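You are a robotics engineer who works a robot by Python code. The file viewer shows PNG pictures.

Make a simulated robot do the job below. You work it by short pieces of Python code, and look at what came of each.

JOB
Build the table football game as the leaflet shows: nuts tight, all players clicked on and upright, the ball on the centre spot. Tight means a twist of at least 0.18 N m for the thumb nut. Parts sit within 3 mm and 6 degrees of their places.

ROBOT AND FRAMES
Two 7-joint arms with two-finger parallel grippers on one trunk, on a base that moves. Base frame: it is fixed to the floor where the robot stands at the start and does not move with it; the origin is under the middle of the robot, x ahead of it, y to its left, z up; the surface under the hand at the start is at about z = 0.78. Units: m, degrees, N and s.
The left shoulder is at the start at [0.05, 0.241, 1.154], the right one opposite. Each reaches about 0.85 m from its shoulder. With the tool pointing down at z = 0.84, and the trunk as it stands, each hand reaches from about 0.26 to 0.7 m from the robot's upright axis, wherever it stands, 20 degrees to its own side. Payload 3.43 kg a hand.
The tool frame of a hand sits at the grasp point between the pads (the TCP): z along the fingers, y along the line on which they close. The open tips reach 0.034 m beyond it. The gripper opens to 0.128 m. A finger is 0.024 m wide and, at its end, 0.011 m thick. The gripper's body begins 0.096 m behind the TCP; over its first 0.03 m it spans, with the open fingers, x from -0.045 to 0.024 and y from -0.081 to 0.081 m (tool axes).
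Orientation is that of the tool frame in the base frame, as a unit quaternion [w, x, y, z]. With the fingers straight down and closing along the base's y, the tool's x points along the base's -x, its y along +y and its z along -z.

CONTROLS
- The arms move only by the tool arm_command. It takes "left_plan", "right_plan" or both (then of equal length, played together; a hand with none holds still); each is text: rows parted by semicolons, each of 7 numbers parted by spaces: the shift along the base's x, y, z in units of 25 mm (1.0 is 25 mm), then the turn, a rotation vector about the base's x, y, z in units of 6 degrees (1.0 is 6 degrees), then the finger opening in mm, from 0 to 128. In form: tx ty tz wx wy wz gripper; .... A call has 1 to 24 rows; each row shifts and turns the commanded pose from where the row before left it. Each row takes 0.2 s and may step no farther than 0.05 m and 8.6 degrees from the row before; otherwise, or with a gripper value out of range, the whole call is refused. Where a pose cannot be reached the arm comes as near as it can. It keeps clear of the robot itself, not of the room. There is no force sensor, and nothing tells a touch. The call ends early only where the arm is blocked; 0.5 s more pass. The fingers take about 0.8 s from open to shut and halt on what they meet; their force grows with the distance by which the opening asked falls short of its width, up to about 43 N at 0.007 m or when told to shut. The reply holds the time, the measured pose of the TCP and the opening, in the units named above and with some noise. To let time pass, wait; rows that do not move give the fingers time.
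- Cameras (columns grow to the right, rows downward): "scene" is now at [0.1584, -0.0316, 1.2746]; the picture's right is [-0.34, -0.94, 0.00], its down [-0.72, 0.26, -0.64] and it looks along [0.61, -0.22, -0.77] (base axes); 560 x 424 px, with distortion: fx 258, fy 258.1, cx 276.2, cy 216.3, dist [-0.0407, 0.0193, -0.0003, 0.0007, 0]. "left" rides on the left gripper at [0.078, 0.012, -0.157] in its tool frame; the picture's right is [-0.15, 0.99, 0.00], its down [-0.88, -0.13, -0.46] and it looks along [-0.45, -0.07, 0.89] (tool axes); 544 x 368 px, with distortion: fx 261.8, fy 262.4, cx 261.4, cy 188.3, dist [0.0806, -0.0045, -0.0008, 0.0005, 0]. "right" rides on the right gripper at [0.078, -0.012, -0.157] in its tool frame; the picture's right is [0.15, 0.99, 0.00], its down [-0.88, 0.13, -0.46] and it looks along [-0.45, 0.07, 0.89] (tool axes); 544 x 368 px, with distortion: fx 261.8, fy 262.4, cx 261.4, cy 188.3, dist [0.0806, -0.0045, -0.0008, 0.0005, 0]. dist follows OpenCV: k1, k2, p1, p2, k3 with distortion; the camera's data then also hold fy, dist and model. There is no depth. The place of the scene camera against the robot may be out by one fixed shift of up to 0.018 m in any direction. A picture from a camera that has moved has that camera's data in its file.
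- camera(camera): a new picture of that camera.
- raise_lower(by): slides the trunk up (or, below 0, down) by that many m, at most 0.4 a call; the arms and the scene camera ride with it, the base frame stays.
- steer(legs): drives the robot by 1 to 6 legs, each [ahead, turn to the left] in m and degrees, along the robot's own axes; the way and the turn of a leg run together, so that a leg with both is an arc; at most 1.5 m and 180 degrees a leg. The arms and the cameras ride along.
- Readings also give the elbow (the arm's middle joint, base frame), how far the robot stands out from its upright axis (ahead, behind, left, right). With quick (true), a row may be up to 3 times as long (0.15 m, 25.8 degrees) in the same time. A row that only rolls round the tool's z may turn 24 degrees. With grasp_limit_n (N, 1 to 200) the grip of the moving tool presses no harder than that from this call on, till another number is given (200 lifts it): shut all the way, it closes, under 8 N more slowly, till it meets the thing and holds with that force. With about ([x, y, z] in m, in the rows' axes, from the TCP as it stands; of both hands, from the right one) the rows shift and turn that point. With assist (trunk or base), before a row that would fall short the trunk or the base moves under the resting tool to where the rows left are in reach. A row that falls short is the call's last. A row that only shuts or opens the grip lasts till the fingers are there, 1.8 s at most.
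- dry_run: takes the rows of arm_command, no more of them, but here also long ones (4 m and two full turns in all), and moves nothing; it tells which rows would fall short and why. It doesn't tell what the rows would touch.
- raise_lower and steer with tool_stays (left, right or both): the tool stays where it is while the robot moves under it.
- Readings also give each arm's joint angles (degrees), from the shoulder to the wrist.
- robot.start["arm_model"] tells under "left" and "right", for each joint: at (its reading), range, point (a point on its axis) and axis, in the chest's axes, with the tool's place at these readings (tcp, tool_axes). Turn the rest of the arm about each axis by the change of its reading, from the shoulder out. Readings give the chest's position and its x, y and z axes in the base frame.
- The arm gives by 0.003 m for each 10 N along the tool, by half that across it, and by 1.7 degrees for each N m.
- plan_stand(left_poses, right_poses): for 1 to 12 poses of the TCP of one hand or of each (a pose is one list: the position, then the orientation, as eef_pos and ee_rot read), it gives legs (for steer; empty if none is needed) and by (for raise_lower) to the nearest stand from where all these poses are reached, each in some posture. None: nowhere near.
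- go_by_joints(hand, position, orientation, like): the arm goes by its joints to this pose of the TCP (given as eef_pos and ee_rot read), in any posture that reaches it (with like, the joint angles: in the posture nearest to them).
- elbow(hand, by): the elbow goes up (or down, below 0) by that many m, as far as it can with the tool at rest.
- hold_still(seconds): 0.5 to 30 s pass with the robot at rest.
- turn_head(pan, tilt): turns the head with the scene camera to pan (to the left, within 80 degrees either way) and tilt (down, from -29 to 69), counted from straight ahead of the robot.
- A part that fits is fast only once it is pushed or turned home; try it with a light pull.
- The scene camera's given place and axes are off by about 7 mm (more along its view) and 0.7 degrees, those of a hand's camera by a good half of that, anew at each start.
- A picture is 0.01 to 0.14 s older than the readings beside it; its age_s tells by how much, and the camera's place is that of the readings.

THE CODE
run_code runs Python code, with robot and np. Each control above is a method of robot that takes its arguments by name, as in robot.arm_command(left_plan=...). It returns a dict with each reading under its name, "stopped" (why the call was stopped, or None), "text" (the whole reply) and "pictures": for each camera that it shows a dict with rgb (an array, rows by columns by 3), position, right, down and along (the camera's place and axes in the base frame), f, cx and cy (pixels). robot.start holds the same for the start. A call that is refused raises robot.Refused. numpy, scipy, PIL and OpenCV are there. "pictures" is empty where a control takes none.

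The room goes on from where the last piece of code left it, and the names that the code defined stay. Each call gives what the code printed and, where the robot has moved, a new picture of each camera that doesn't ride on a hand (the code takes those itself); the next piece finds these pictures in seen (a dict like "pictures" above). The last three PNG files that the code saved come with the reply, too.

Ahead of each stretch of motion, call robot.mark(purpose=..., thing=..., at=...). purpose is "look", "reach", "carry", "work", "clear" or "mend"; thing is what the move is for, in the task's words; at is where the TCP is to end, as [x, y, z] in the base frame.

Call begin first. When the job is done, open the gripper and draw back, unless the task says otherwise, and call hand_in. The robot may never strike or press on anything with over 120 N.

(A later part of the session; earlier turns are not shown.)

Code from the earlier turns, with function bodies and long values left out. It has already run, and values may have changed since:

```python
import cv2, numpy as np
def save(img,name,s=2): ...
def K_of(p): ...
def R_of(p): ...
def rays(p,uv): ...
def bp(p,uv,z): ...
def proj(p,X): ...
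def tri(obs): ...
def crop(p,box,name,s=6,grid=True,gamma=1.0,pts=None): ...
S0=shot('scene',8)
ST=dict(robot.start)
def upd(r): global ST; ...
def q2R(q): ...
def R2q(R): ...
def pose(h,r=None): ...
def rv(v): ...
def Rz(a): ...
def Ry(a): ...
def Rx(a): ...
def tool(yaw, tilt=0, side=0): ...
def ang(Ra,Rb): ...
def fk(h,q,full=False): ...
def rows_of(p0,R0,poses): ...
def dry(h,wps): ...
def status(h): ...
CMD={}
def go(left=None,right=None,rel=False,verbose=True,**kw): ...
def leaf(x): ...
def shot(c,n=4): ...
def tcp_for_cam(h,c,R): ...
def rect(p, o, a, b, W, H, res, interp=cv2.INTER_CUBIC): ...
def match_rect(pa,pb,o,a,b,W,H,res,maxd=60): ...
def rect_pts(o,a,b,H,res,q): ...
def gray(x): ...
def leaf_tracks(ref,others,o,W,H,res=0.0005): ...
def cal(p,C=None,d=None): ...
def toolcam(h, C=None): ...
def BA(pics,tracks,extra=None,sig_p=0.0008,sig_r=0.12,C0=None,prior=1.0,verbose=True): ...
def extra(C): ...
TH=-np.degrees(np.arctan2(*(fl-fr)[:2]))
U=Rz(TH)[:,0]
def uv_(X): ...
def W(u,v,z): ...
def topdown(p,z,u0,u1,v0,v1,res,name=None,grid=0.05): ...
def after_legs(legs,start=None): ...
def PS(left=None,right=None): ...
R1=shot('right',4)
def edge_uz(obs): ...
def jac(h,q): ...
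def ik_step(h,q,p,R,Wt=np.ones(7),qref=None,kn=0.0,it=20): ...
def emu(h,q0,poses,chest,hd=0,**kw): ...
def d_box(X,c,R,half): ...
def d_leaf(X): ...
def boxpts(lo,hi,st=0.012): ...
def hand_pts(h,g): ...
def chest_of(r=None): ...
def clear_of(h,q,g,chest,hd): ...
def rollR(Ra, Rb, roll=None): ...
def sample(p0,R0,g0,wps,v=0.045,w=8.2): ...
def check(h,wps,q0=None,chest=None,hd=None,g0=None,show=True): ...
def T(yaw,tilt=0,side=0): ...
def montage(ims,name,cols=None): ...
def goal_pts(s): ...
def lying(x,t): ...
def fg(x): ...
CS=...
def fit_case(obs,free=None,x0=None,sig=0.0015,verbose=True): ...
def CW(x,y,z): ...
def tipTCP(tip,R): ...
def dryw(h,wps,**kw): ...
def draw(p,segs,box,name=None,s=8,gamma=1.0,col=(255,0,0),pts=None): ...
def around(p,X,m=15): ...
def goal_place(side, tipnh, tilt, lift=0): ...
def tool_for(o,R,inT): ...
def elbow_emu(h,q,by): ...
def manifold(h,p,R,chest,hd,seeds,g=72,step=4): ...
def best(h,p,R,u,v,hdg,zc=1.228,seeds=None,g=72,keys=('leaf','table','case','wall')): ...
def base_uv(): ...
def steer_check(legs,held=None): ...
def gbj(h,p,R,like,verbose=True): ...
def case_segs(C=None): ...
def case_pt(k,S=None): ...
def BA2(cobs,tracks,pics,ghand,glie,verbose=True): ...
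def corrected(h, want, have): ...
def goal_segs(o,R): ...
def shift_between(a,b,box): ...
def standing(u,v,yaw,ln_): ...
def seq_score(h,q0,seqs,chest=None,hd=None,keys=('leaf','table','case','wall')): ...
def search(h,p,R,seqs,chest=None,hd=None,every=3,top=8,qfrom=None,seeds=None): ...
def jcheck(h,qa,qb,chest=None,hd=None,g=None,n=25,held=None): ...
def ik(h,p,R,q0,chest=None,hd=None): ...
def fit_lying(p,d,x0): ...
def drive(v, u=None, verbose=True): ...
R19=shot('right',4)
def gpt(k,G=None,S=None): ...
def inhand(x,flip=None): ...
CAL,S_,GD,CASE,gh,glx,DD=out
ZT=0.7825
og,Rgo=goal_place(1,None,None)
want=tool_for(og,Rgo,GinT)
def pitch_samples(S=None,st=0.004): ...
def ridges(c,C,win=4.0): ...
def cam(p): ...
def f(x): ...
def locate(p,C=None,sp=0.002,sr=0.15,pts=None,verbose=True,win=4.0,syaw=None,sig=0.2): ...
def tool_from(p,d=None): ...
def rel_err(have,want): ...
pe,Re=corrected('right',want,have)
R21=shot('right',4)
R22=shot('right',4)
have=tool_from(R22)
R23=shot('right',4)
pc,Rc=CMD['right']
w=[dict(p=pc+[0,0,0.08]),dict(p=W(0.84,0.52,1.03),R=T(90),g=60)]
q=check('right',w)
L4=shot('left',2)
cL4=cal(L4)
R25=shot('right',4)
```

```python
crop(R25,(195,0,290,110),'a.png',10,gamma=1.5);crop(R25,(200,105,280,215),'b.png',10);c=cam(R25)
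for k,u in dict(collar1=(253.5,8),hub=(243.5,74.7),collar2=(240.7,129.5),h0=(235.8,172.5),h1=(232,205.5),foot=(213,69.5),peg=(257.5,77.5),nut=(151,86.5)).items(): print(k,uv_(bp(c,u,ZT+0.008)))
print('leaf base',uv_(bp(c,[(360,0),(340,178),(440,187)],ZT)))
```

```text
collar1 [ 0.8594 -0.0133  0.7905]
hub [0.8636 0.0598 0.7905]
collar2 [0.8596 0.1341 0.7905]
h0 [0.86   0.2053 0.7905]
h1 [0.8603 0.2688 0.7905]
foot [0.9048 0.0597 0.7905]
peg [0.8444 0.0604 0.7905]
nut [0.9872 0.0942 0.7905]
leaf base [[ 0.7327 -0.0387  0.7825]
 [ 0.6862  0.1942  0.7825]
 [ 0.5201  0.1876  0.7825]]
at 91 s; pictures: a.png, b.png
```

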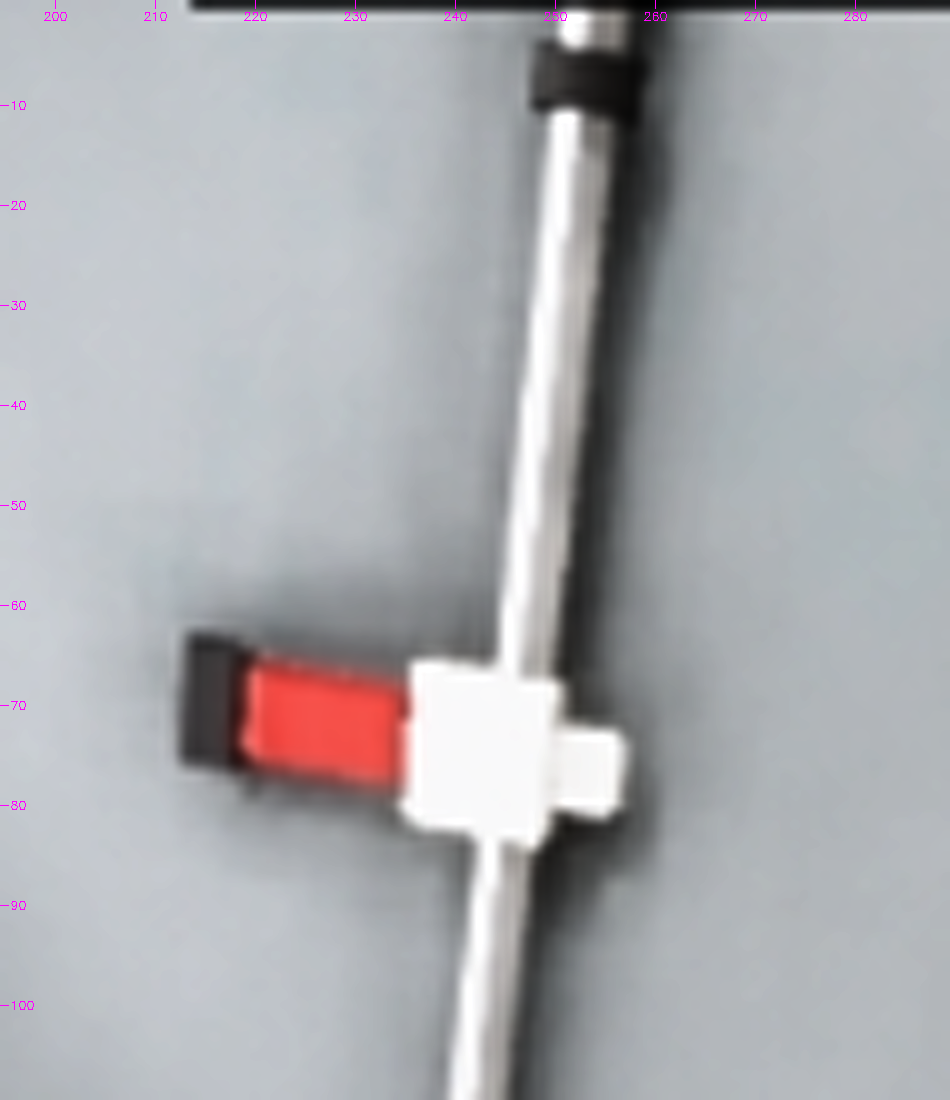

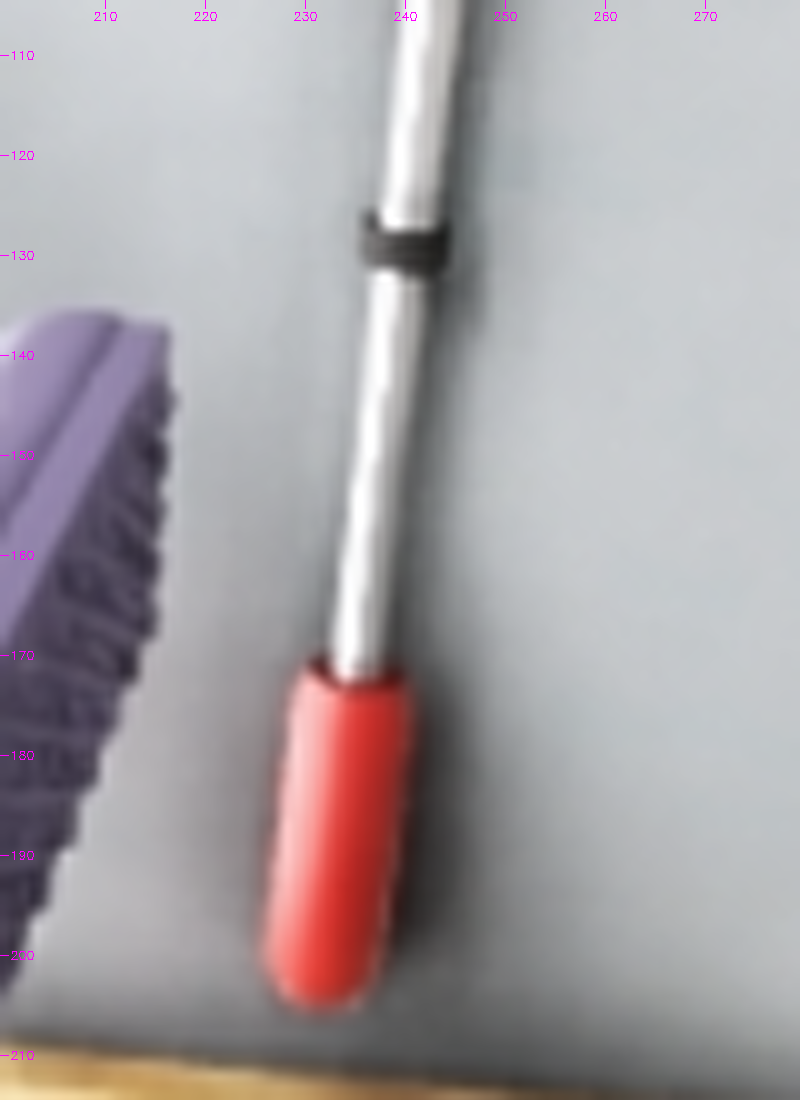

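```python
def rod_frame(c,handle_heading,peg):
    # x: toward the handle, z: peg direction
    x=Rz(TH+handle_heading)[:,0];z=np.array(peg,float);z-=x*(x@z);z/=np.linalg.norm(z);return np.array(c,float),np.array([x,np.cross(z,x),z]).T
ZROD=CS['hw']-0.0047
def rod_seat(y,hs,roll=0,lift=0):
    # hs=-1: handle toward the robot; roll>0: the peg leans toward +y of the case
    x=CASE['R'][:,0]*hs;z=CASE['R']@[0,np.sin(np.radians(roll)),np.cos(np.radians(roll))];return CW(0,y,ZROD+lift),np.array([x,np.cross(z,x),z]).T
RK=rod_frame(W(0.8597,0.0602,ZT+0.008),89.8,-U)
Rg=T(89.8,-20);tip=RK[0]+RK[1][:,0]*0.034+[0,0,-0.0022];pg=tipTCP(tip,Rg)
RinT=(Rg.T@(RK[0]-pg),Rg.T@RK[1])
w=[dict(p=pg+[0,0,0.06],R=Rg,g=36)];q=check('right',w);q=check('right',[dict(p=pg)],q0=q,g0=36)
Pl,Rl_=tool_for(*rod_seat(CS['n2'],-1,-55),RinT);print(uv_(Pl),uv_(Rl_[:,2]),uv_(Rl_[:,0]))
wl=[dict(p=pg+[0,0,0.16])];q=check('right',wl,q0=q,g0=8)
q2=check('right',[dict(p=Pl+[0,0,0.08],R=Rl_),dict(p=Pl)],q0=q,chest=W(0.147,0.295,1.226),g0=8)
```

```text
right rows 5 max err 0.0000 q end [  76.   88. -102.   59.   94.  -85.  -29.] elbow [ 0.697 -0.041  1.213] limit margin [ 83.  38.  45.  57.  70.  19. 143.]
   min clearance {'leaf': '0.095@4', 'table': '0.173@4', 'case': '0.161@4', 'wall': '0.210@4', 'fleaf': '0.129@0', 'ftable': '0.062@4'}
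right rows 2 max err 0.0000 q end [  68.   81. -108.   51.  102.  -75.  -31.] elbow [ 0.692 -0.011  1.194] limit margin [ 98.  62.  39.  49.  62.  35. 141.]
   min clearance {'leaf': '0.068@1', 'table': '0.113@1', 'case': '0.138@1', 'wall': '0.210@0', 'fleaf': '0.142@1', 'ftable': '0.002@1'}
[0.7684 0.6658 0.8695] [ 0.3594 -0.5276 -0.7698] [0.9328 0.2267 0.2802]
right rows 5 max err 0.0000 q end [  88.   93.  -93.   64.   82. -103.  -29.] elbow [ 0.699 -0.066  1.223] limit margin [ 82.  54.  41.  52.  65.  12. 142.]
   min clearance {'leaf': '0.079@0', 'table': '0.134@0', 'case': '0.145@0', 'wall': '0.210@3', 'fleaf': '0.157@0', 'ftable': '0.023@0'}
right rows 15 max err 0.0000 q end [  75.   58. -102.   54.   74.  -97.  -99.] elbow [0.64  0.519 1.174] limit margin [82. 55. 45. 52. 82.  8. 73.]
   min clearance {'leaf': '0.166@0', 'table': '0.107@14', 'case': '0.047@14', 'wall': '0.130@14', 'fleaf': '0.350@0', 'ftable': '0.048@14'}
at 91 s; pictures: none, as the robot has not moved
```

```python
robot.mark(purpose='reach',thing='red keeper rod',at=list(map(float,pg)))
r=go(right=[dict(p=pg+[0,0,0.045],R=Rg,g=36)])
R26=shot('right',4);c=cam(R26)
def rod_segs(o,R,hubs=(0,),collar=0.0737):
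    w=lambda x,y,z:o+R@np.array([x,y,z]);S=[(w(-.15,0,0),w(.208,0,0))]
    for x in hubs:
        S+=[(w(x,0,-.045),w(x,0,.0153))]
    for x in(-collar,collar,.145): S.append((w(x,0,-.007),w(x,0,.007)))
    return S
draw(c,rod_segs(*RK),(150,0,370,240),'a.png',5);save(R26['rgb'],'b.png',2)
```

```text
right p [ 0.8337 -0.2363  0.8648] grip 35.4 q [71.4, 85.7, -101.2, 56.3, 95.7, -82.2, -29.6] elbow [0.6271, -0.2995, 1.2091] chest 1.226 | err mm [ 0.9973  2.7895 -0.4495] deg 0.38 rows 5 t 92.4
at 92 s; pictures: scene, a.png, b.png
```

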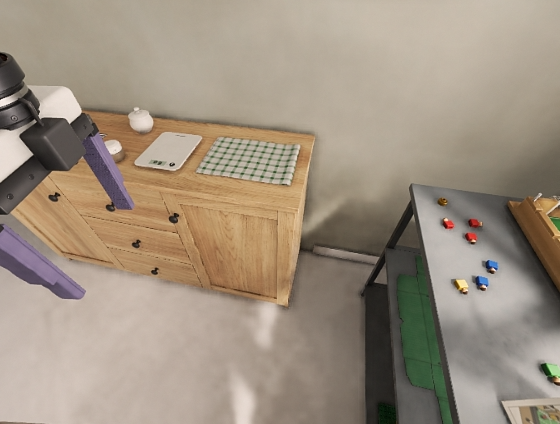

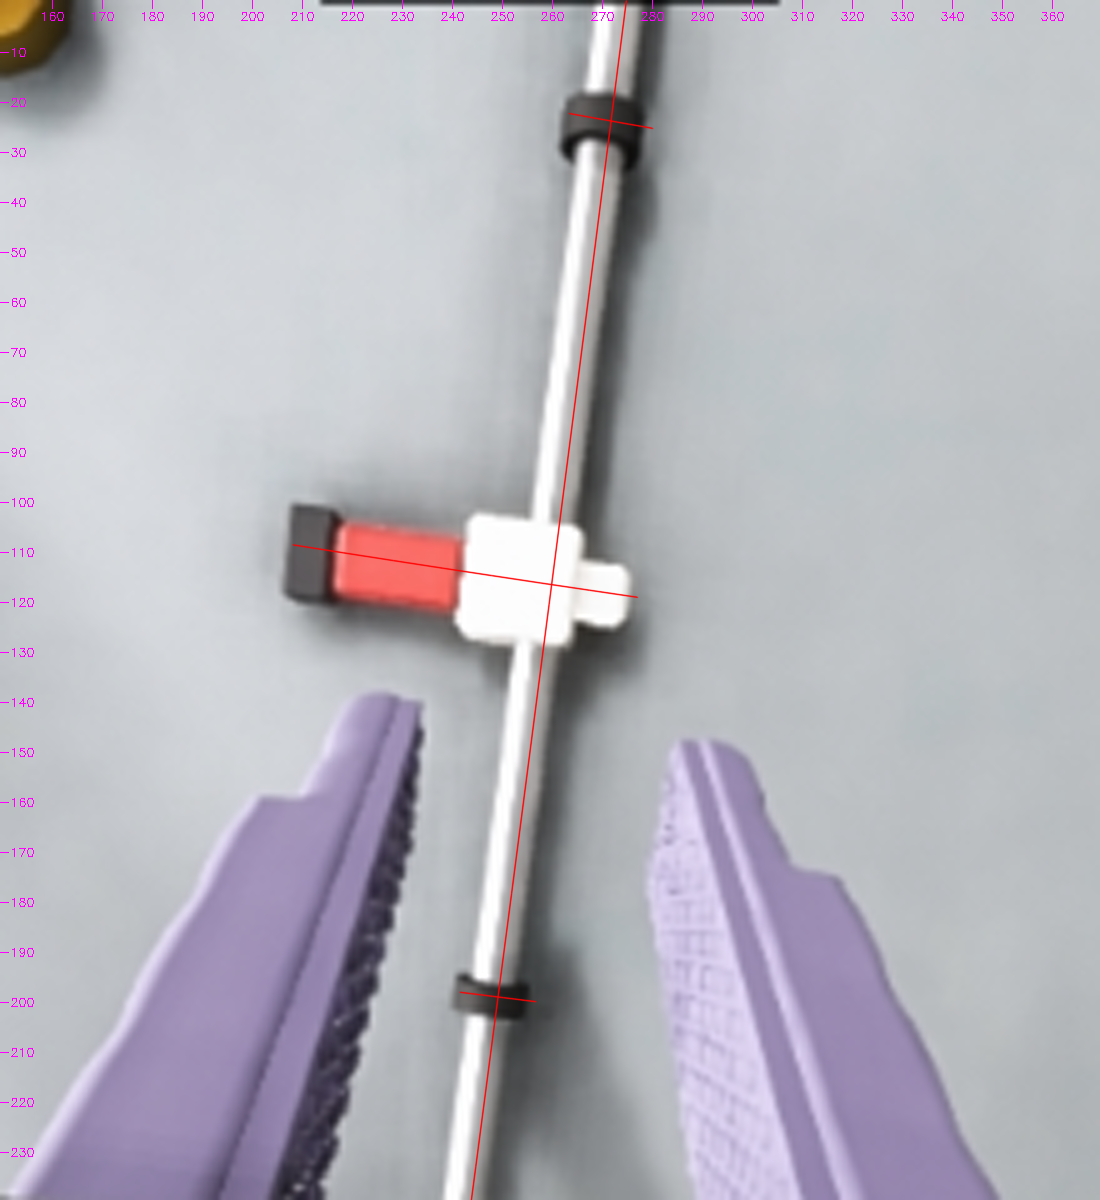

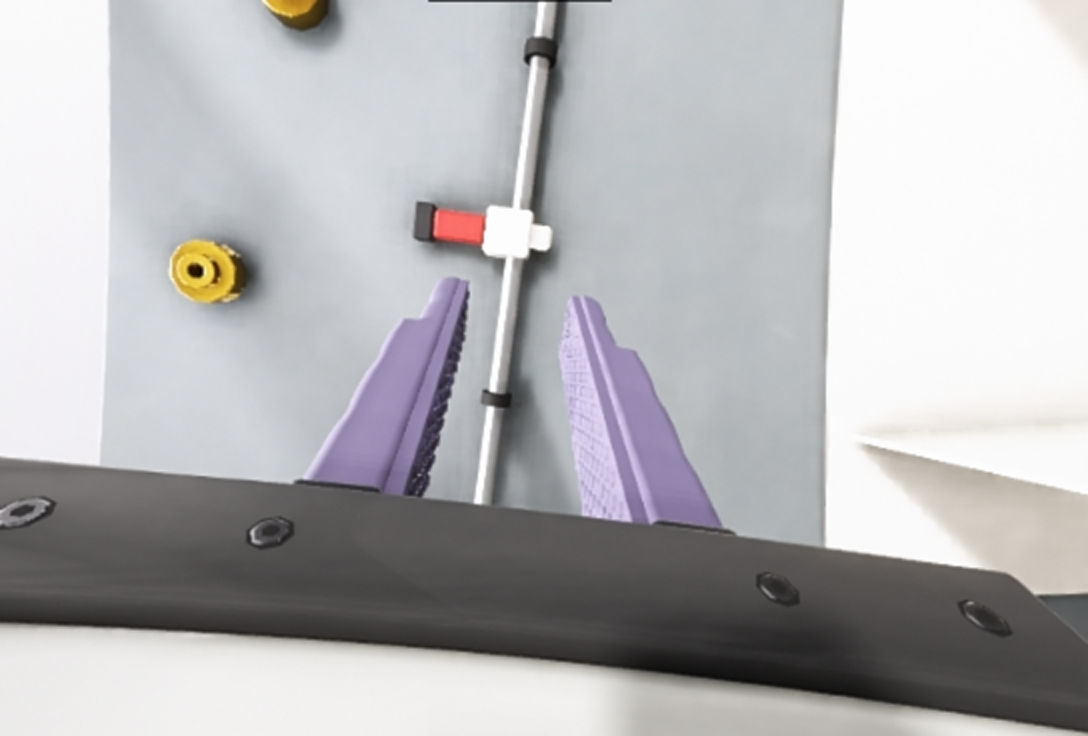

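```python
c25,c26=cam(R25),cam(R26)
for k,a,b in(('collar1',(253.5,8),(270,25.3)),('collar2',(240.2,129.3),(247.8,198.8))): print(k,uv_(tri([(c25,a),(c26,b)])[0]),uv_(bp(c26,b,ZT+0.008)))
A,B=bp(c26,(270,25.3),ZT+0.008),bp(c26,(247.8,198.8),ZT+0.008);hd_=np.degrees(np.arctan2(*(uv_(B-A)[[1,0]])));print(hd_)
RK=rod_frame((A+B)/2,hd_,-U)
Rg=T(hd_,-20);tip=RK[0]+RK[1][:,0]*0.034+[0,0,-0.0022];want=(tipTCP(tip,Rg),Rg);have=tool_from(R26)
print((have[0]-CMD['right'][0])*1e3,(have[0]-pose('right')[0])*1e3)
pg,Rg_=corrected('right',want,have)
r=go(right=[dict(p=pg,R=Rg_,v=0.02,g=30)],rel=True)
r=go(right=[dict(g=0,n=1,gnow=True)],rel=True,grasp_limit_n=35)
R27=shot('right',4);c=cam(R27);draw(c,rod_segs(*RK),(150,0,370,240),'a.png',5)
```

```text
collar1 [ 0.86   -0.0138  0.7864] [ 0.8606 -0.0121  0.7905]
collar2 [0.8608 0.1347 0.7871] [0.8611 0.134  0.7905]
89.81551772713505
[ 0.2981  3.1516 -1.5235] [-0.6992  0.3621 -1.0739]
right p [ 0.8351 -0.2399  0.8208] grip 30.1 q [64.7, 81.7, -103.4, 51.5, 101.3, -74.7, -31.7] elbow [0.6321, -0.284, 1.1944] chest 1.226 | err mm [ 1.3578  2.061  -0.973 ] deg 0.30 rows 4 t 94.4
right p [ 0.8351 -0.2399  0.8207] grip 7.0 q [64.7, 81.7, -103.4, 51.5, 101.3, -74.7, -31.7] elbow [0.6323, -0.2818, 1.1949] chest 1.226 | err mm [ 1.3578  2.061  -1.073 ] deg 0.30 rows 1 t 95.8
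at 96 s; pictures: scene, a.png
```

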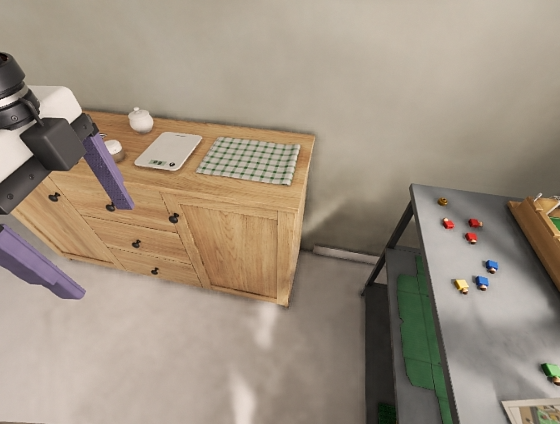

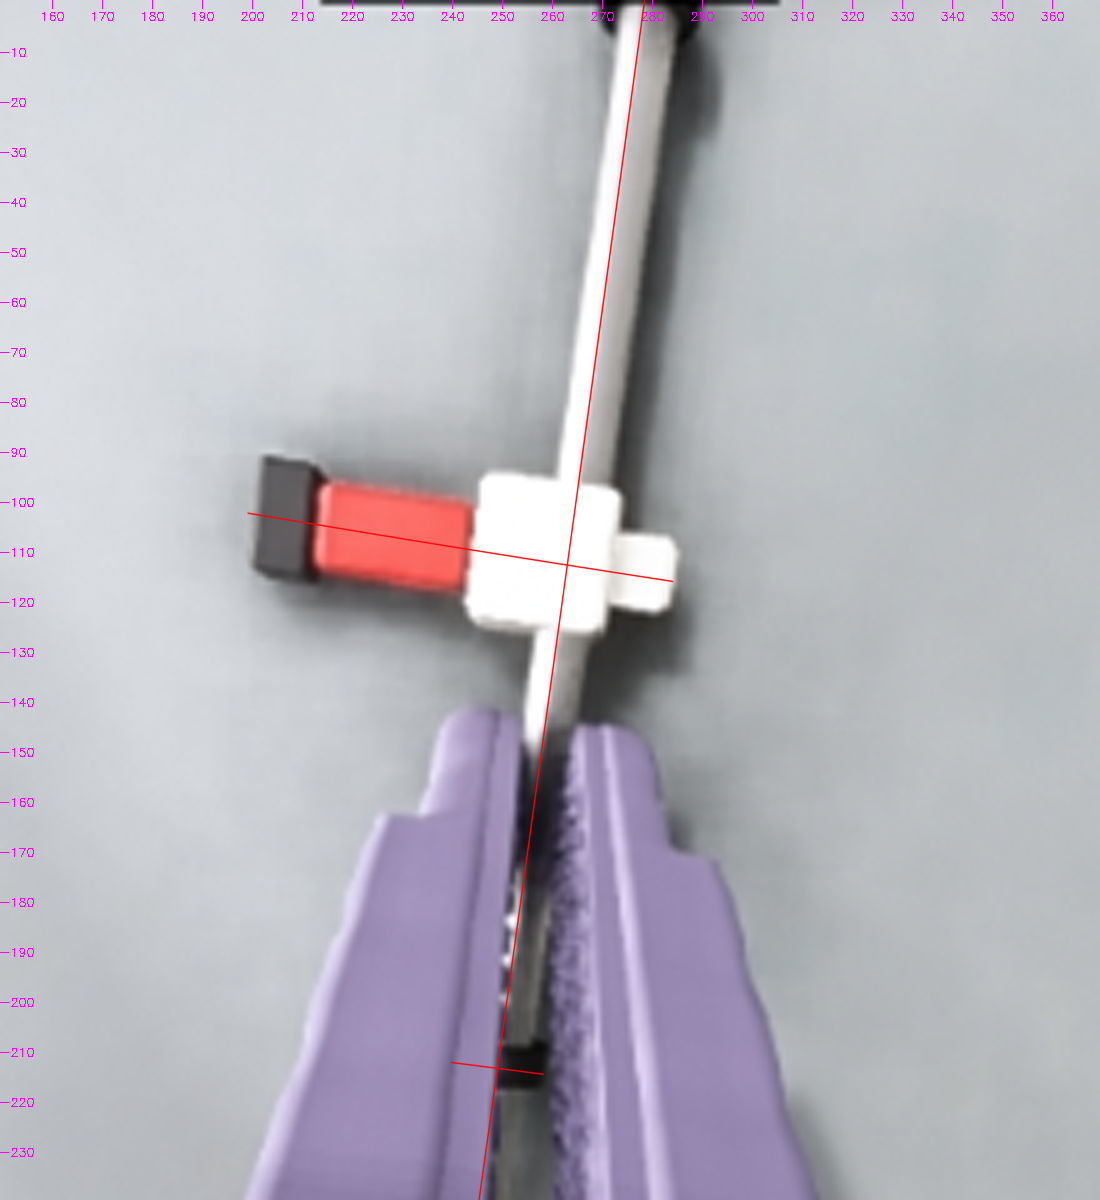

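```python
RinT=(want[1].T@(RK[0]-want[0]),want[1].T@RK[1]);Pl,Rl_=tool_for(*rod_seat(CS['n2'],-1,-55),RinT)
robot.mark(purpose='carry',thing='red keeper rod',at=list(map(float,Pl)))
r=go(right=[dict(p=pg+[0,0,0.15],v=0.04)],rel=True)
R28=shot('right',3);print(shift_between(R27,R28,(195,85,290,130)))
montage([crop(R27,(180,0,330,240),None,4),crop(R28,(180,0,330,240),None,4)],'a.png')
```

```text
right p [ 0.8342 -0.2407  0.9704] grip 7.0 q [78.8, 93.5, -86.5, 64.6, 84.2, -100.5, -29.5] elbow [0.6164, -0.3341, 1.2263] chest 1.226 | err mm [ 0.4578  1.261  -1.373 ] deg 0.40 rows 5 t 97.3
(array([-0.25, -1.18], dtype=float32), 0.649)
at 97 s; pictures: scene, a.png
```

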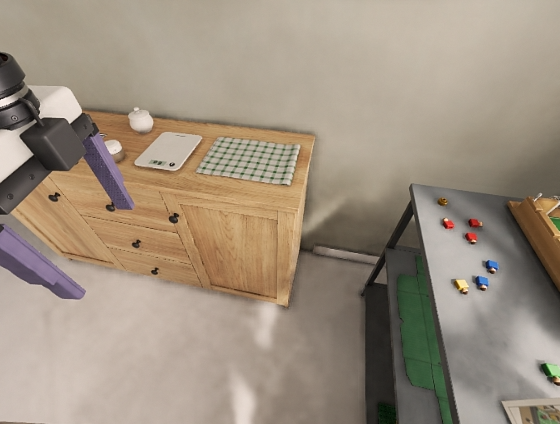

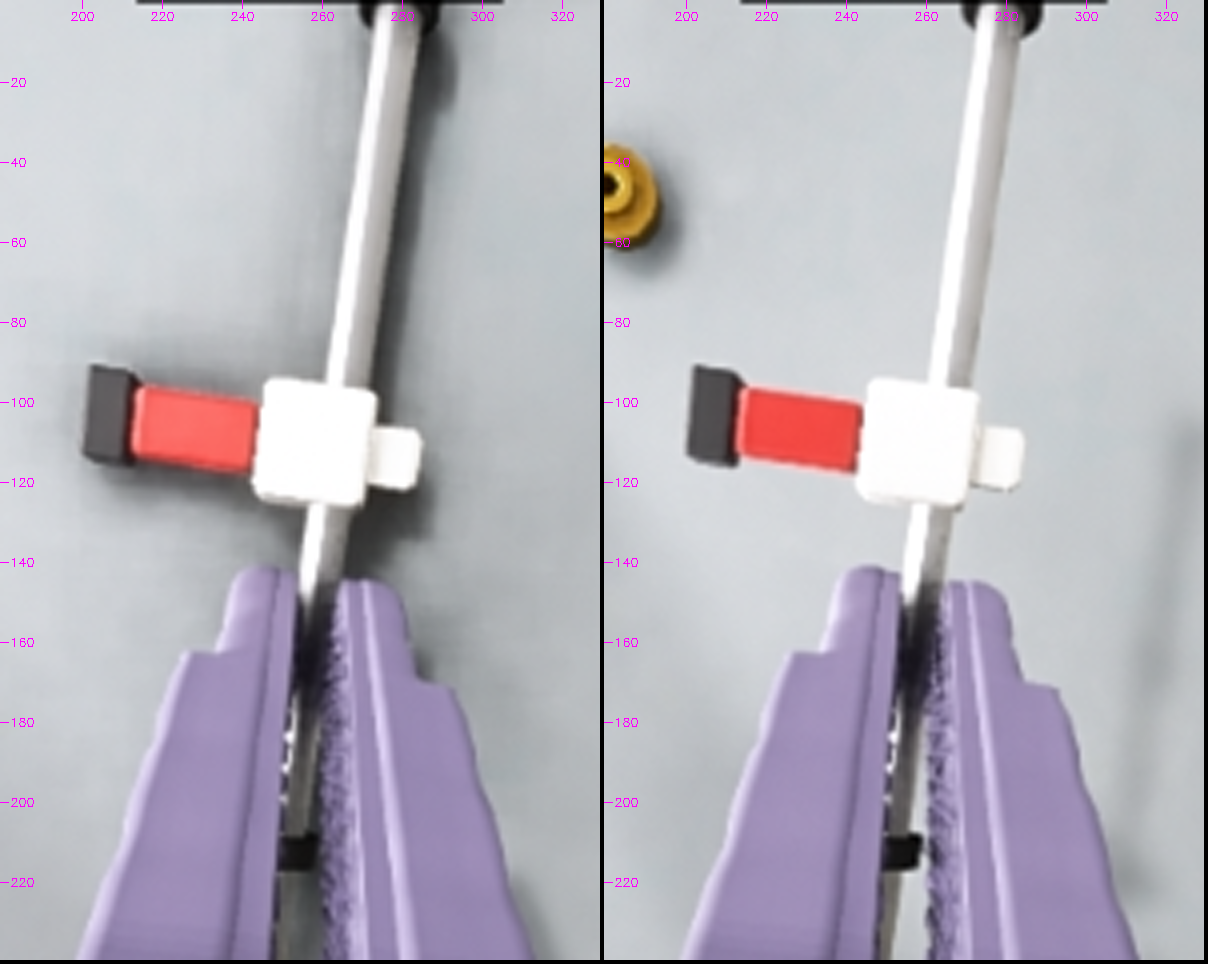

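```python
r=drive(0.285)
w=[dict(p=Pl+[0,0,0.075],R=Rl_),dict(p=Pl+[0,0,0.035],v=0.025)]
q=check('right',w+[dict(p=Pl)],g0=8)
def held_path(w,pts,inT):
    ps=sample(*pose('right'),0,w);X=np.array(pts)@inT[1].T+inT[0]
    d=[d_box(X@R.T+p,CASE['c']+[0,0,.046],CASE['R'],np.array([.116,.19,.046])).min() for p,R,g in ps];l=[d_leaf(X@R.T+p).min() for p,R,g in ps]
    print('held to case box',np.round(d,3),'leaf %.3f'%min(l))
rodpts=[[x,0,0] for x in np.arange(-.15,.21,.02)]+[[0,0,-.045]]
held_path(w,rodpts,RinT);dryw('right',w)
r=go(right=w)
R29=shot('right',4);locate(R29);c=cam(R29);t=tool_from(R29);want=(Pl,Rl_);rel_err(t,want)
draw(c,rod_segs(*rod_seat(CS['n2'],-1,-55))+rod_segs(t[0]+t[1]@RinT[0],t[1]@RinT[1]),(100,0,440,260),'a.png',4)
```

```text
drive None [ 0.1484  0.2852 90.0072] t 99.9
right rows 16 max err 0.0000 q end [  71.   56.  -94.   50.   70. -100. -101.] elbow [0.635 0.515 1.162] limit margin [91. 55. 53. 48. 81.  6. 71.]
   min clearance {'leaf': '0.160@0', 'table': '0.107@15', 'case': '0.047@15', 'wall': '0.130@15', 'fleaf': '0.342@0', 'ftable': '0.048@15'}
held to case box [ 0.064  0.06   0.055  0.05   0.045  0.041  0.038  0.038  0.039  0.034  0.029  0.023  0.012 -0.008 -0.019] leaf 0.249
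dry: every row is in reach
right p [0.9679 0.3125 0.9041] grip 7.0 q [74.2, 59.2, -92.4, 55.6, 68.3, -103.9, -101.0] elbow [0.7887, 0.2115, 1.1728] chest 1.226 | err mm [ 0.2297  0.4846 -0.435 ] deg 0.33 rows 15 t 103.4
locate: n 261 rms 0.08 d mm [ 0.63  2.01 -0.7 ] deg [-0.19 -0.02 -0.04] sd [0.24 0.12 0.16]
have-want (case axes) mm [-0.33  1.   34.24] deg [ 0.21 -0.23 -0.1 ]
at 103 s; pictures: scene, a.png
```

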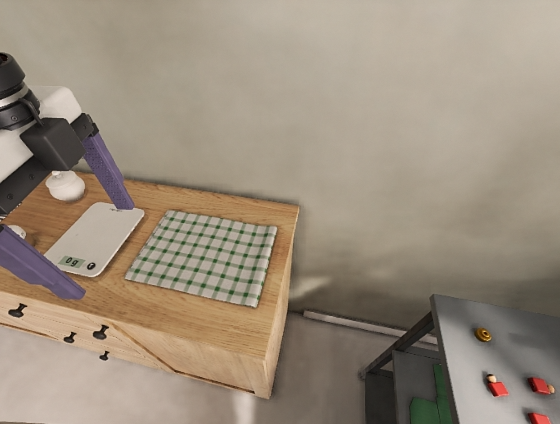

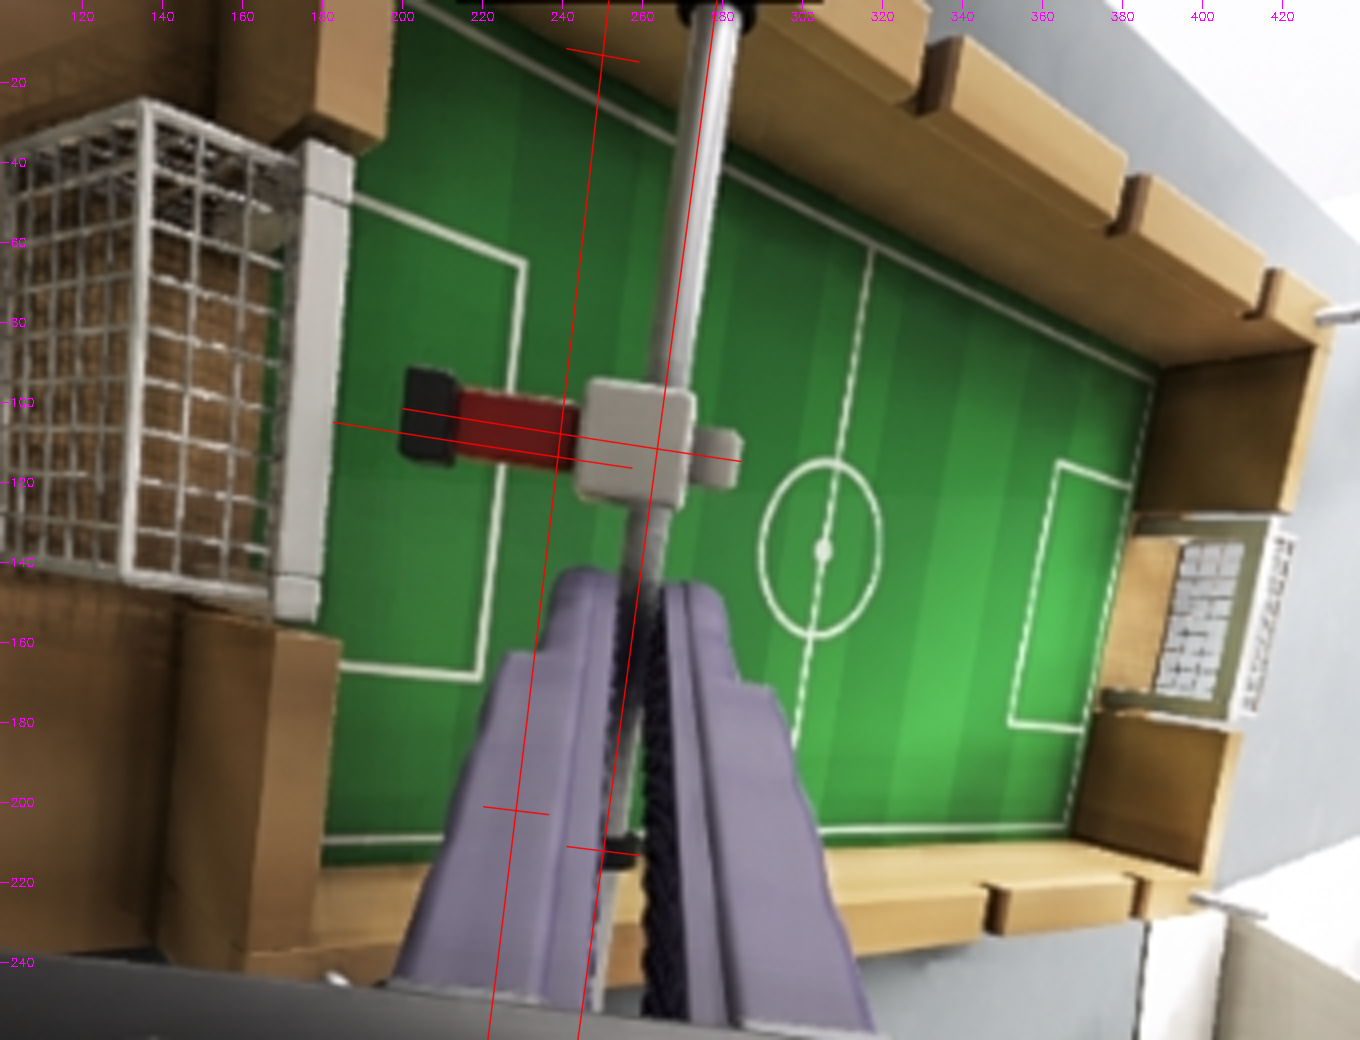

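```python
def on_plane(p,uv,axis,val):
    c=cam(p);d=rays(c,uv)@CASE['R'];o=(c['position']-CASE['c'])@CASE['R'];return o+d*((val-o[axis])/d[:,axis])[:,None]
locate(R19)
print(on_plane(R19,[(141,22),(141.3,35.3)],0,CS['a']-CS['t'])*1e3,on_plane(R19,[(388.5,65),(384.7,76.7)],0,-(CS['a']-CS['t']))*1e3)
print(on_plane(R19,[(135.7,17),(137.3,37.5)],2,CS['hw'])*1e3)
draw(c,case_segs(),(310,0,440,100),'a.png',10,pts=[CW(CS['a']-CS['t'],y+dy,CS['hw']-0.009) for y in(CS['n1'],-CS['n1']) for dy in(-.005,.005)])
```

```text
locate: n 121 rms 0.04 d mm [-0.13 -0.85  0.33] deg [ 0.03 -0.22  0.03] sd [0.7  0.66 0.1 ]
[[ 98.4554 130.244   58.0637]
 [ 98.4554 138.8311  59.25  ]] [[-98.4554 130.2072  59.233 ]
 [-98.4554 138.7461  59.6632]]
[[ 98.4696 128.3255  67.0391]
 [ 98.4453 140.8553  67.0391]]
at 103 s; pictures: a.png
```

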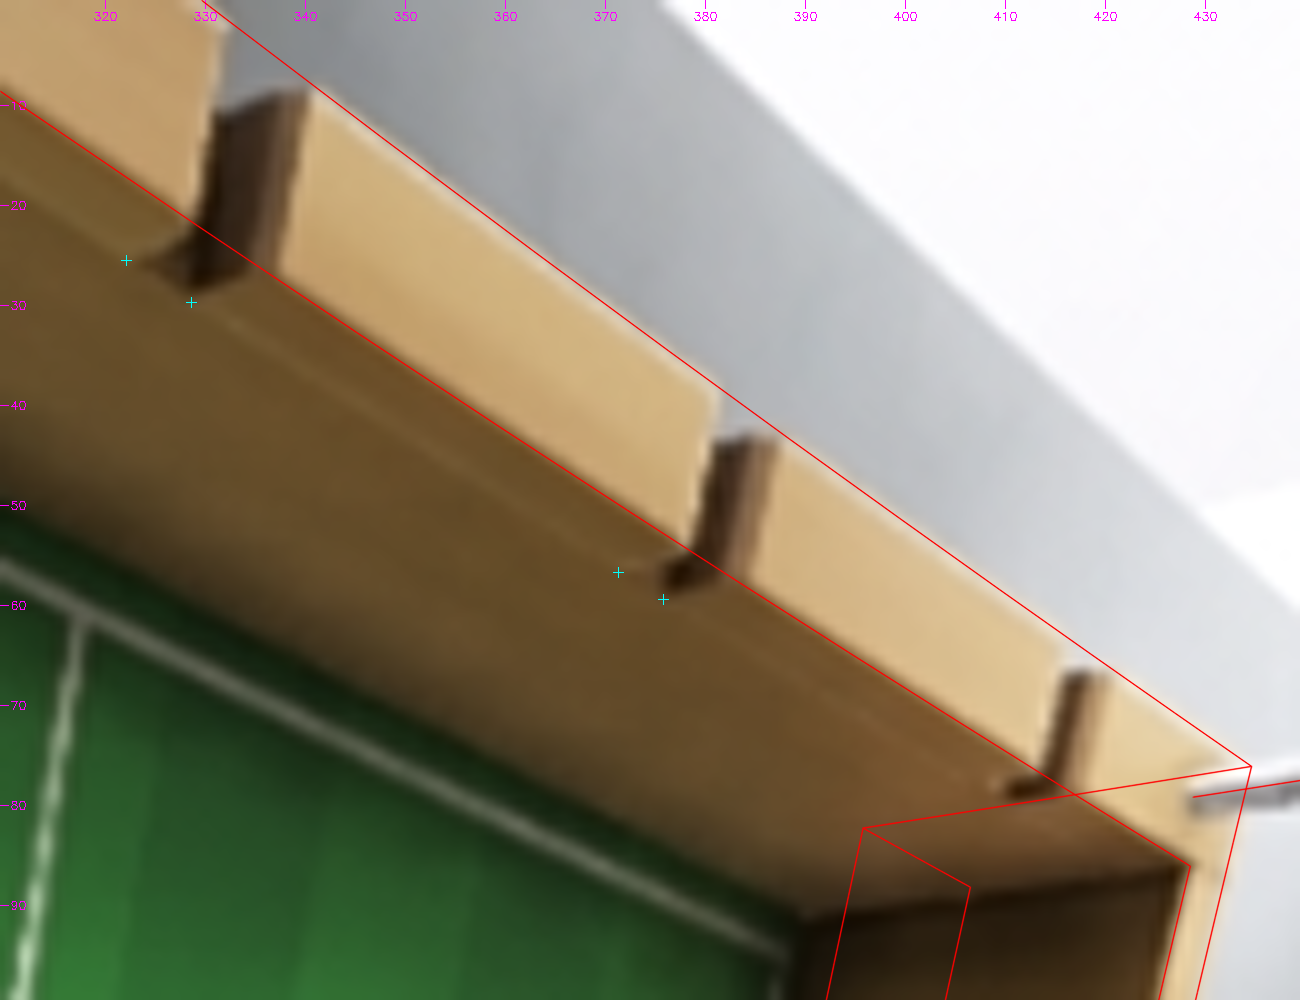

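```python
ZROD=0.0627;CS['n2']=0.1345;CS['n1']=0.0448
want=tool_for(*rod_seat(CS['n2'],-1,-55),RinT);pe,Re=corrected('right',want,tool_from(R29))
r=go(right=[dict(p=pe+[0,0,0.014],R=Re,n=1,blend=0),dict(p=pe+[0,0,0.0005],n=4)],rel=True)
R30=shot('right',4);locate(R30);c=cam(R30);t=tool_from(R30);rel_err(t,want)
montage([crop(R29,(170,0,330,260),None,4),draw(c,rod_segs(*rod_seat(CS['n2'],-1,-55)),(170,0,330,260),None,4)],'a.png')
```

```text
right p [0.9686 0.3126 0.8729] grip 7.0 q [70.4, 56.1, -92.2, 50.6, 68.7, -100.2, -101.8] elbow [0.7881, 0.225, 1.1593] chest 1.226 | err mm [0.9292 1.4931 1.7431] deg 0.20 rows 5 t 104.5
locate: n 254 rms 0.08 d mm [ 0.26  0.85 -0.55] deg [ 0.22  0.07 -0.03] sd [0.18 0.09 0.18]
have-want (case axes) mm [-0.41  1.61  2.07] deg [0.13 0.15 0.  ]
at 105 s; pictures: scene, a.png
```

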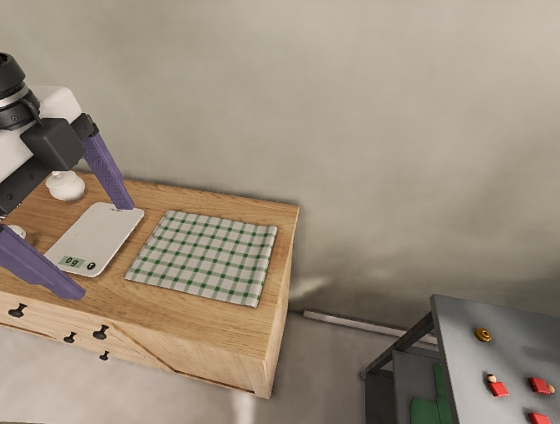

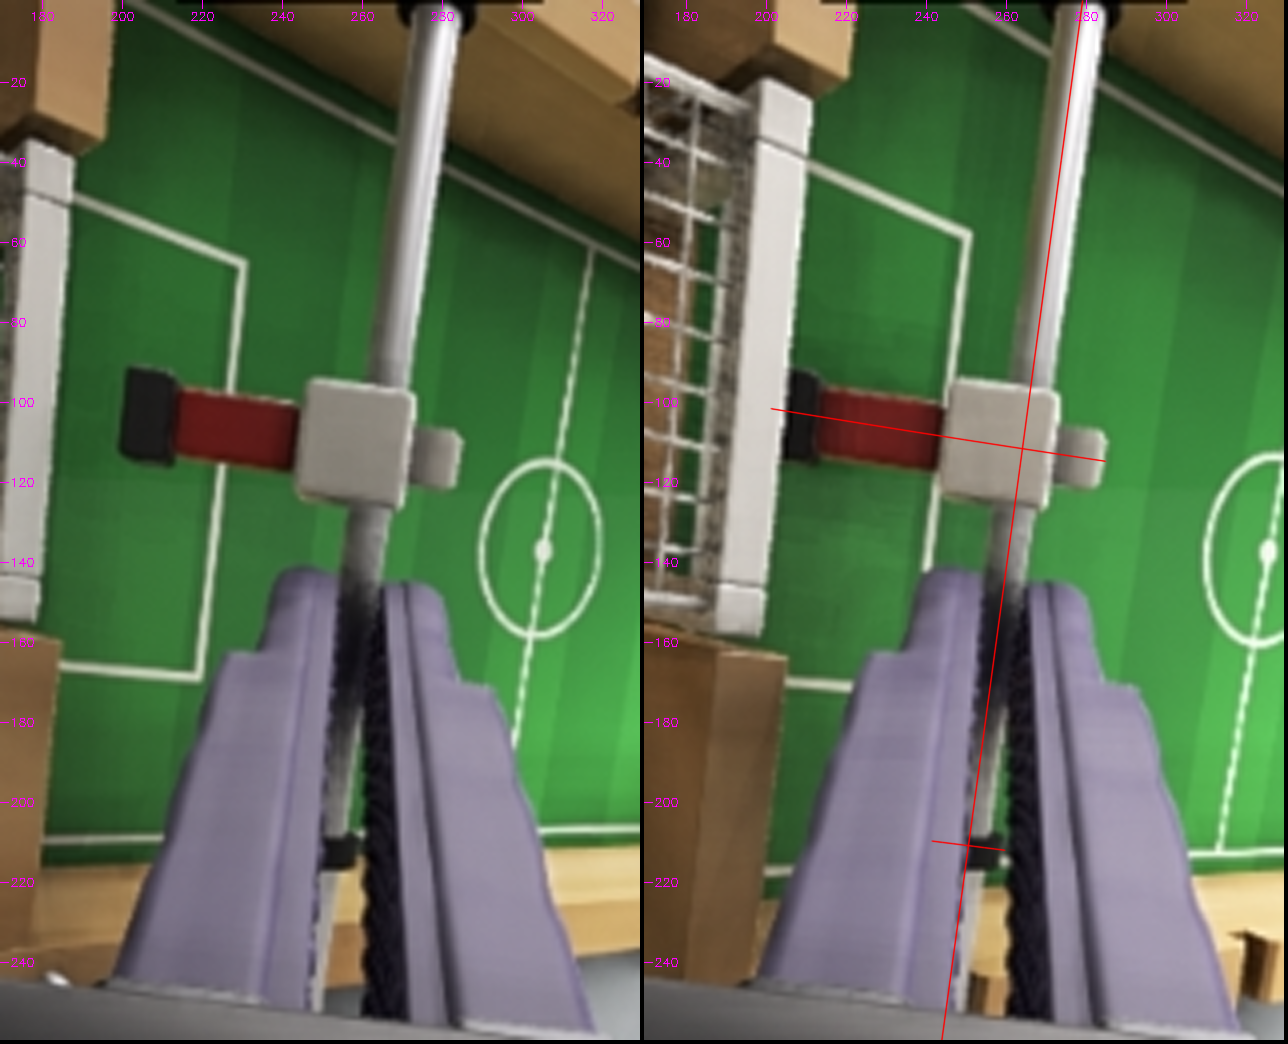

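```python
robot.mark(purpose='clear',thing='red keeper rod',at=list(map(float,pe+[0,0,0.1])))
r=go(right=[dict(g=26,n=1,gnow=True)],rel=True)
R31=shot('right',3);locate(R31);c=cam(R31);rel_err(tool_from(R31),want)
draw(c,rod_segs(*rod_seat(CS['n2'],-1,-55))+rod_segs(*rod_seat(CS['n2'],-1,0)),(150,0,350,260),'a.png',5)
```

```text
right p [0.9681 0.3104 0.8699] grip 25.7 q [70.2, 56.4, -92.2, 50.9, 68.7, -100.1, -101.7] elbow [0.787, 0.2206, 1.1589] chest 1.225 | err mm [ 0.4292 -0.7069 -1.2569] deg 0.24 rows 1 t 105.3
locate: n 238 rms 0.09 d mm [ 0.   -0.08 -1.36] deg [-0.08 -0.   -0.12] sd [0.2  0.1  0.16]
have-want (case axes) mm [-0.01 -0.57  0.59] deg [-0.19  0.08 -0.02]
at 105 s; pictures: scene, a.png
```

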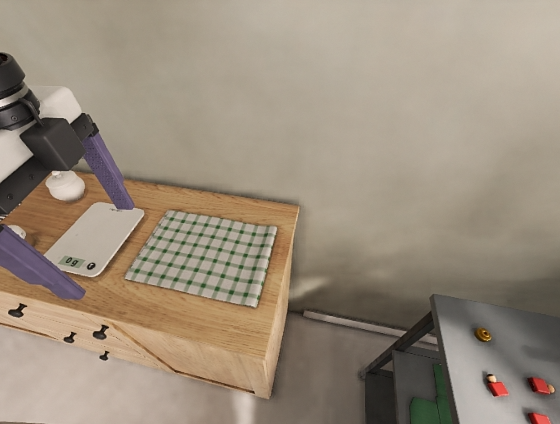

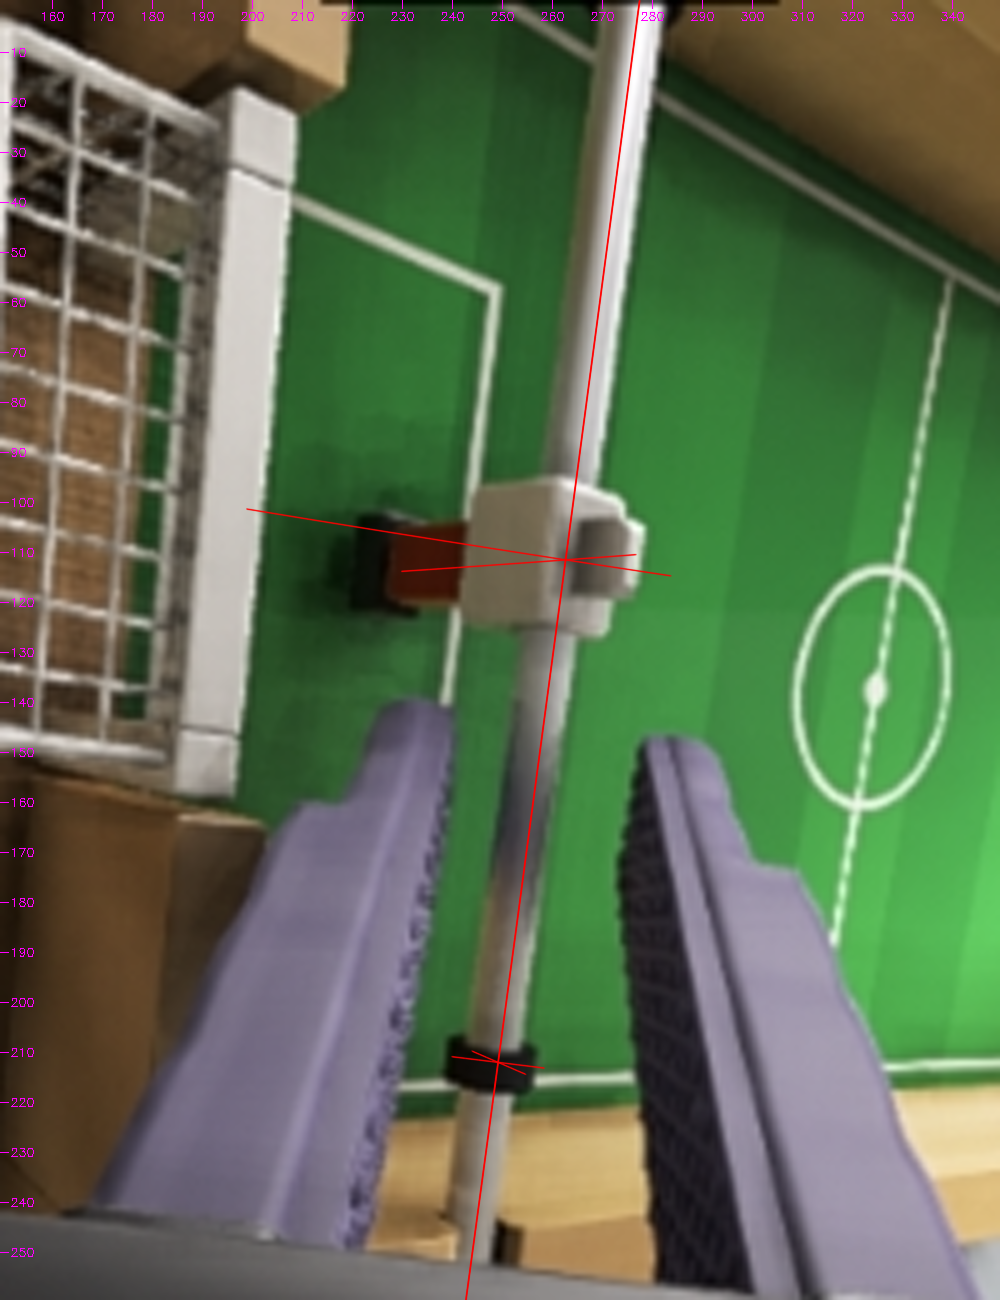

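```python
cS0=cal(S0);cR1=cal(R1)
for k,u in dict(bk_hub=(450.5,212.3),bk_c1=(439.3,191),bk_c2=(460.7,236.7),bk_end=(473.5,265),bk_foot=(467,215),rm_h1=(415,186),rm_h2=(408.5,172.7),rm_h3=(403,161),rm_c=(418,191.5),rm_hand0=(427.5,212),bm_hand1=(451,133),bm_hub=(406,131),nut=(419.5,146),rail2a=(507.5,247.3),rail2b=(450,152.7),ball=(524,264.5)).items(): print(k,uv_(bp(cS0,u,ZT+0.008)).round(3))
pc,Rc=CMD['right']
def drive_check(q,v0,v1,g=30,held=None,u=0.148,zc=None):
    zc=zc or ST['chest position'][2];res={}
    for vv in np.linspace(v0,v1,20):
        ch=W(u,vv,zc);c,_=clear_of('right',q,g,ch,TH+90)
        if held is not None:
            P,R=fk('right',q);X=(held@R.T+P)@Rz(TH+90).T+ch;c['heldleaf']=d_leaf(X).min();c['heldcase']=d_box(X,CASE['c']+[0,0,.046],CASE['R'],np.array([.116,.19,.046])).min()
        for k,v in c.items(): res[k]=min(res.get(k,9),v)
    print('   drive',{k:round(float(v),3) for k,v in res.items()})
w=[dict(p=pc-Rc[:,2]*0.03+[0,0,0.03]),dict(p=W(0.66,0.53,1.11),R=T(180,0,20),g=34)]
print(uv_(T(180,0,20)[:,2]))
q=check('right',w);drive_check(q,0.285,-0.58)
pk=W(0.626,-0.37,0.82);q=check('right',[dict(p=pk+[0,0,0.05],R=T(180)),dict(p=pk)],q0=q,chest=W(0.148,-0.58,1.226),g0=34)
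```

```text
bk_hub [ 0.588 -0.371  0.79 ]
bk_c1 [ 0.663 -0.369  0.79 ]
bk_c2 [ 0.513 -0.367  0.79 ]
bk_end [ 0.439 -0.365  0.79 ]
bk_foot [ 0.581 -0.409  0.79 ]
rm_h1 [ 0.678 -0.308  0.79 ]
rm_h2 [ 0.733 -0.305  0.79 ]
rm_h3 [ 0.786 -0.303  0.79 ]
rm_c [ 0.657 -0.31   0.79 ]
rm_hand0 [ 0.585 -0.313  0.79 ]
bm_hand1 [ 0.953 -0.507  0.79 ]
bm_hub [ 0.953 -0.356  0.79 ]
nut [ 0.868 -0.376  0.79 ]
rail2a [ 0.49  -0.461  0.79 ]
rail2b [ 0.839 -0.462  0.79 ]
ball [ 0.447 -0.474  0.79 ]
[ 0.     -0.342  -0.9397]
right rows 9 max err 0.0802 q end [ 148.   81. -143.   97.  103. -113.  -77.] elbow [0.692 0.382 1.268] limit margin [22. 66.  1. 47. 61.  2. 70.]
   min clearance {'leaf': '0.203@8', 'table': '0.126@0', 'case': '0.066@0', 'wall': '0.124@1', 'fleaf': '0.340@5', 'ftable': '0.062@0'}
   drive {'leaf': 0.087, 'table': 0.35, 'case': 0.26, 'wall': 0.238, 'fleaf': 0.0, 'ftable': 0.243}
right rows 8 max err 0.0000 q end [ 136.  137. -145.  122.   53.  -92.  -90.] elbow [ 0.609 -0.67   1.057] limit margin [19. 10.  2. 19. 65.  1. 82.]
   min clearance {'leaf': '0.059@3', 'table': '0.134@7', 'case': '0.552@0', 'wall': '0.388@1', 'fleaf': '0.063@0', 'ftable': '0.004@7'}
at 105 s; pictures: none, as the robot has not moved
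```

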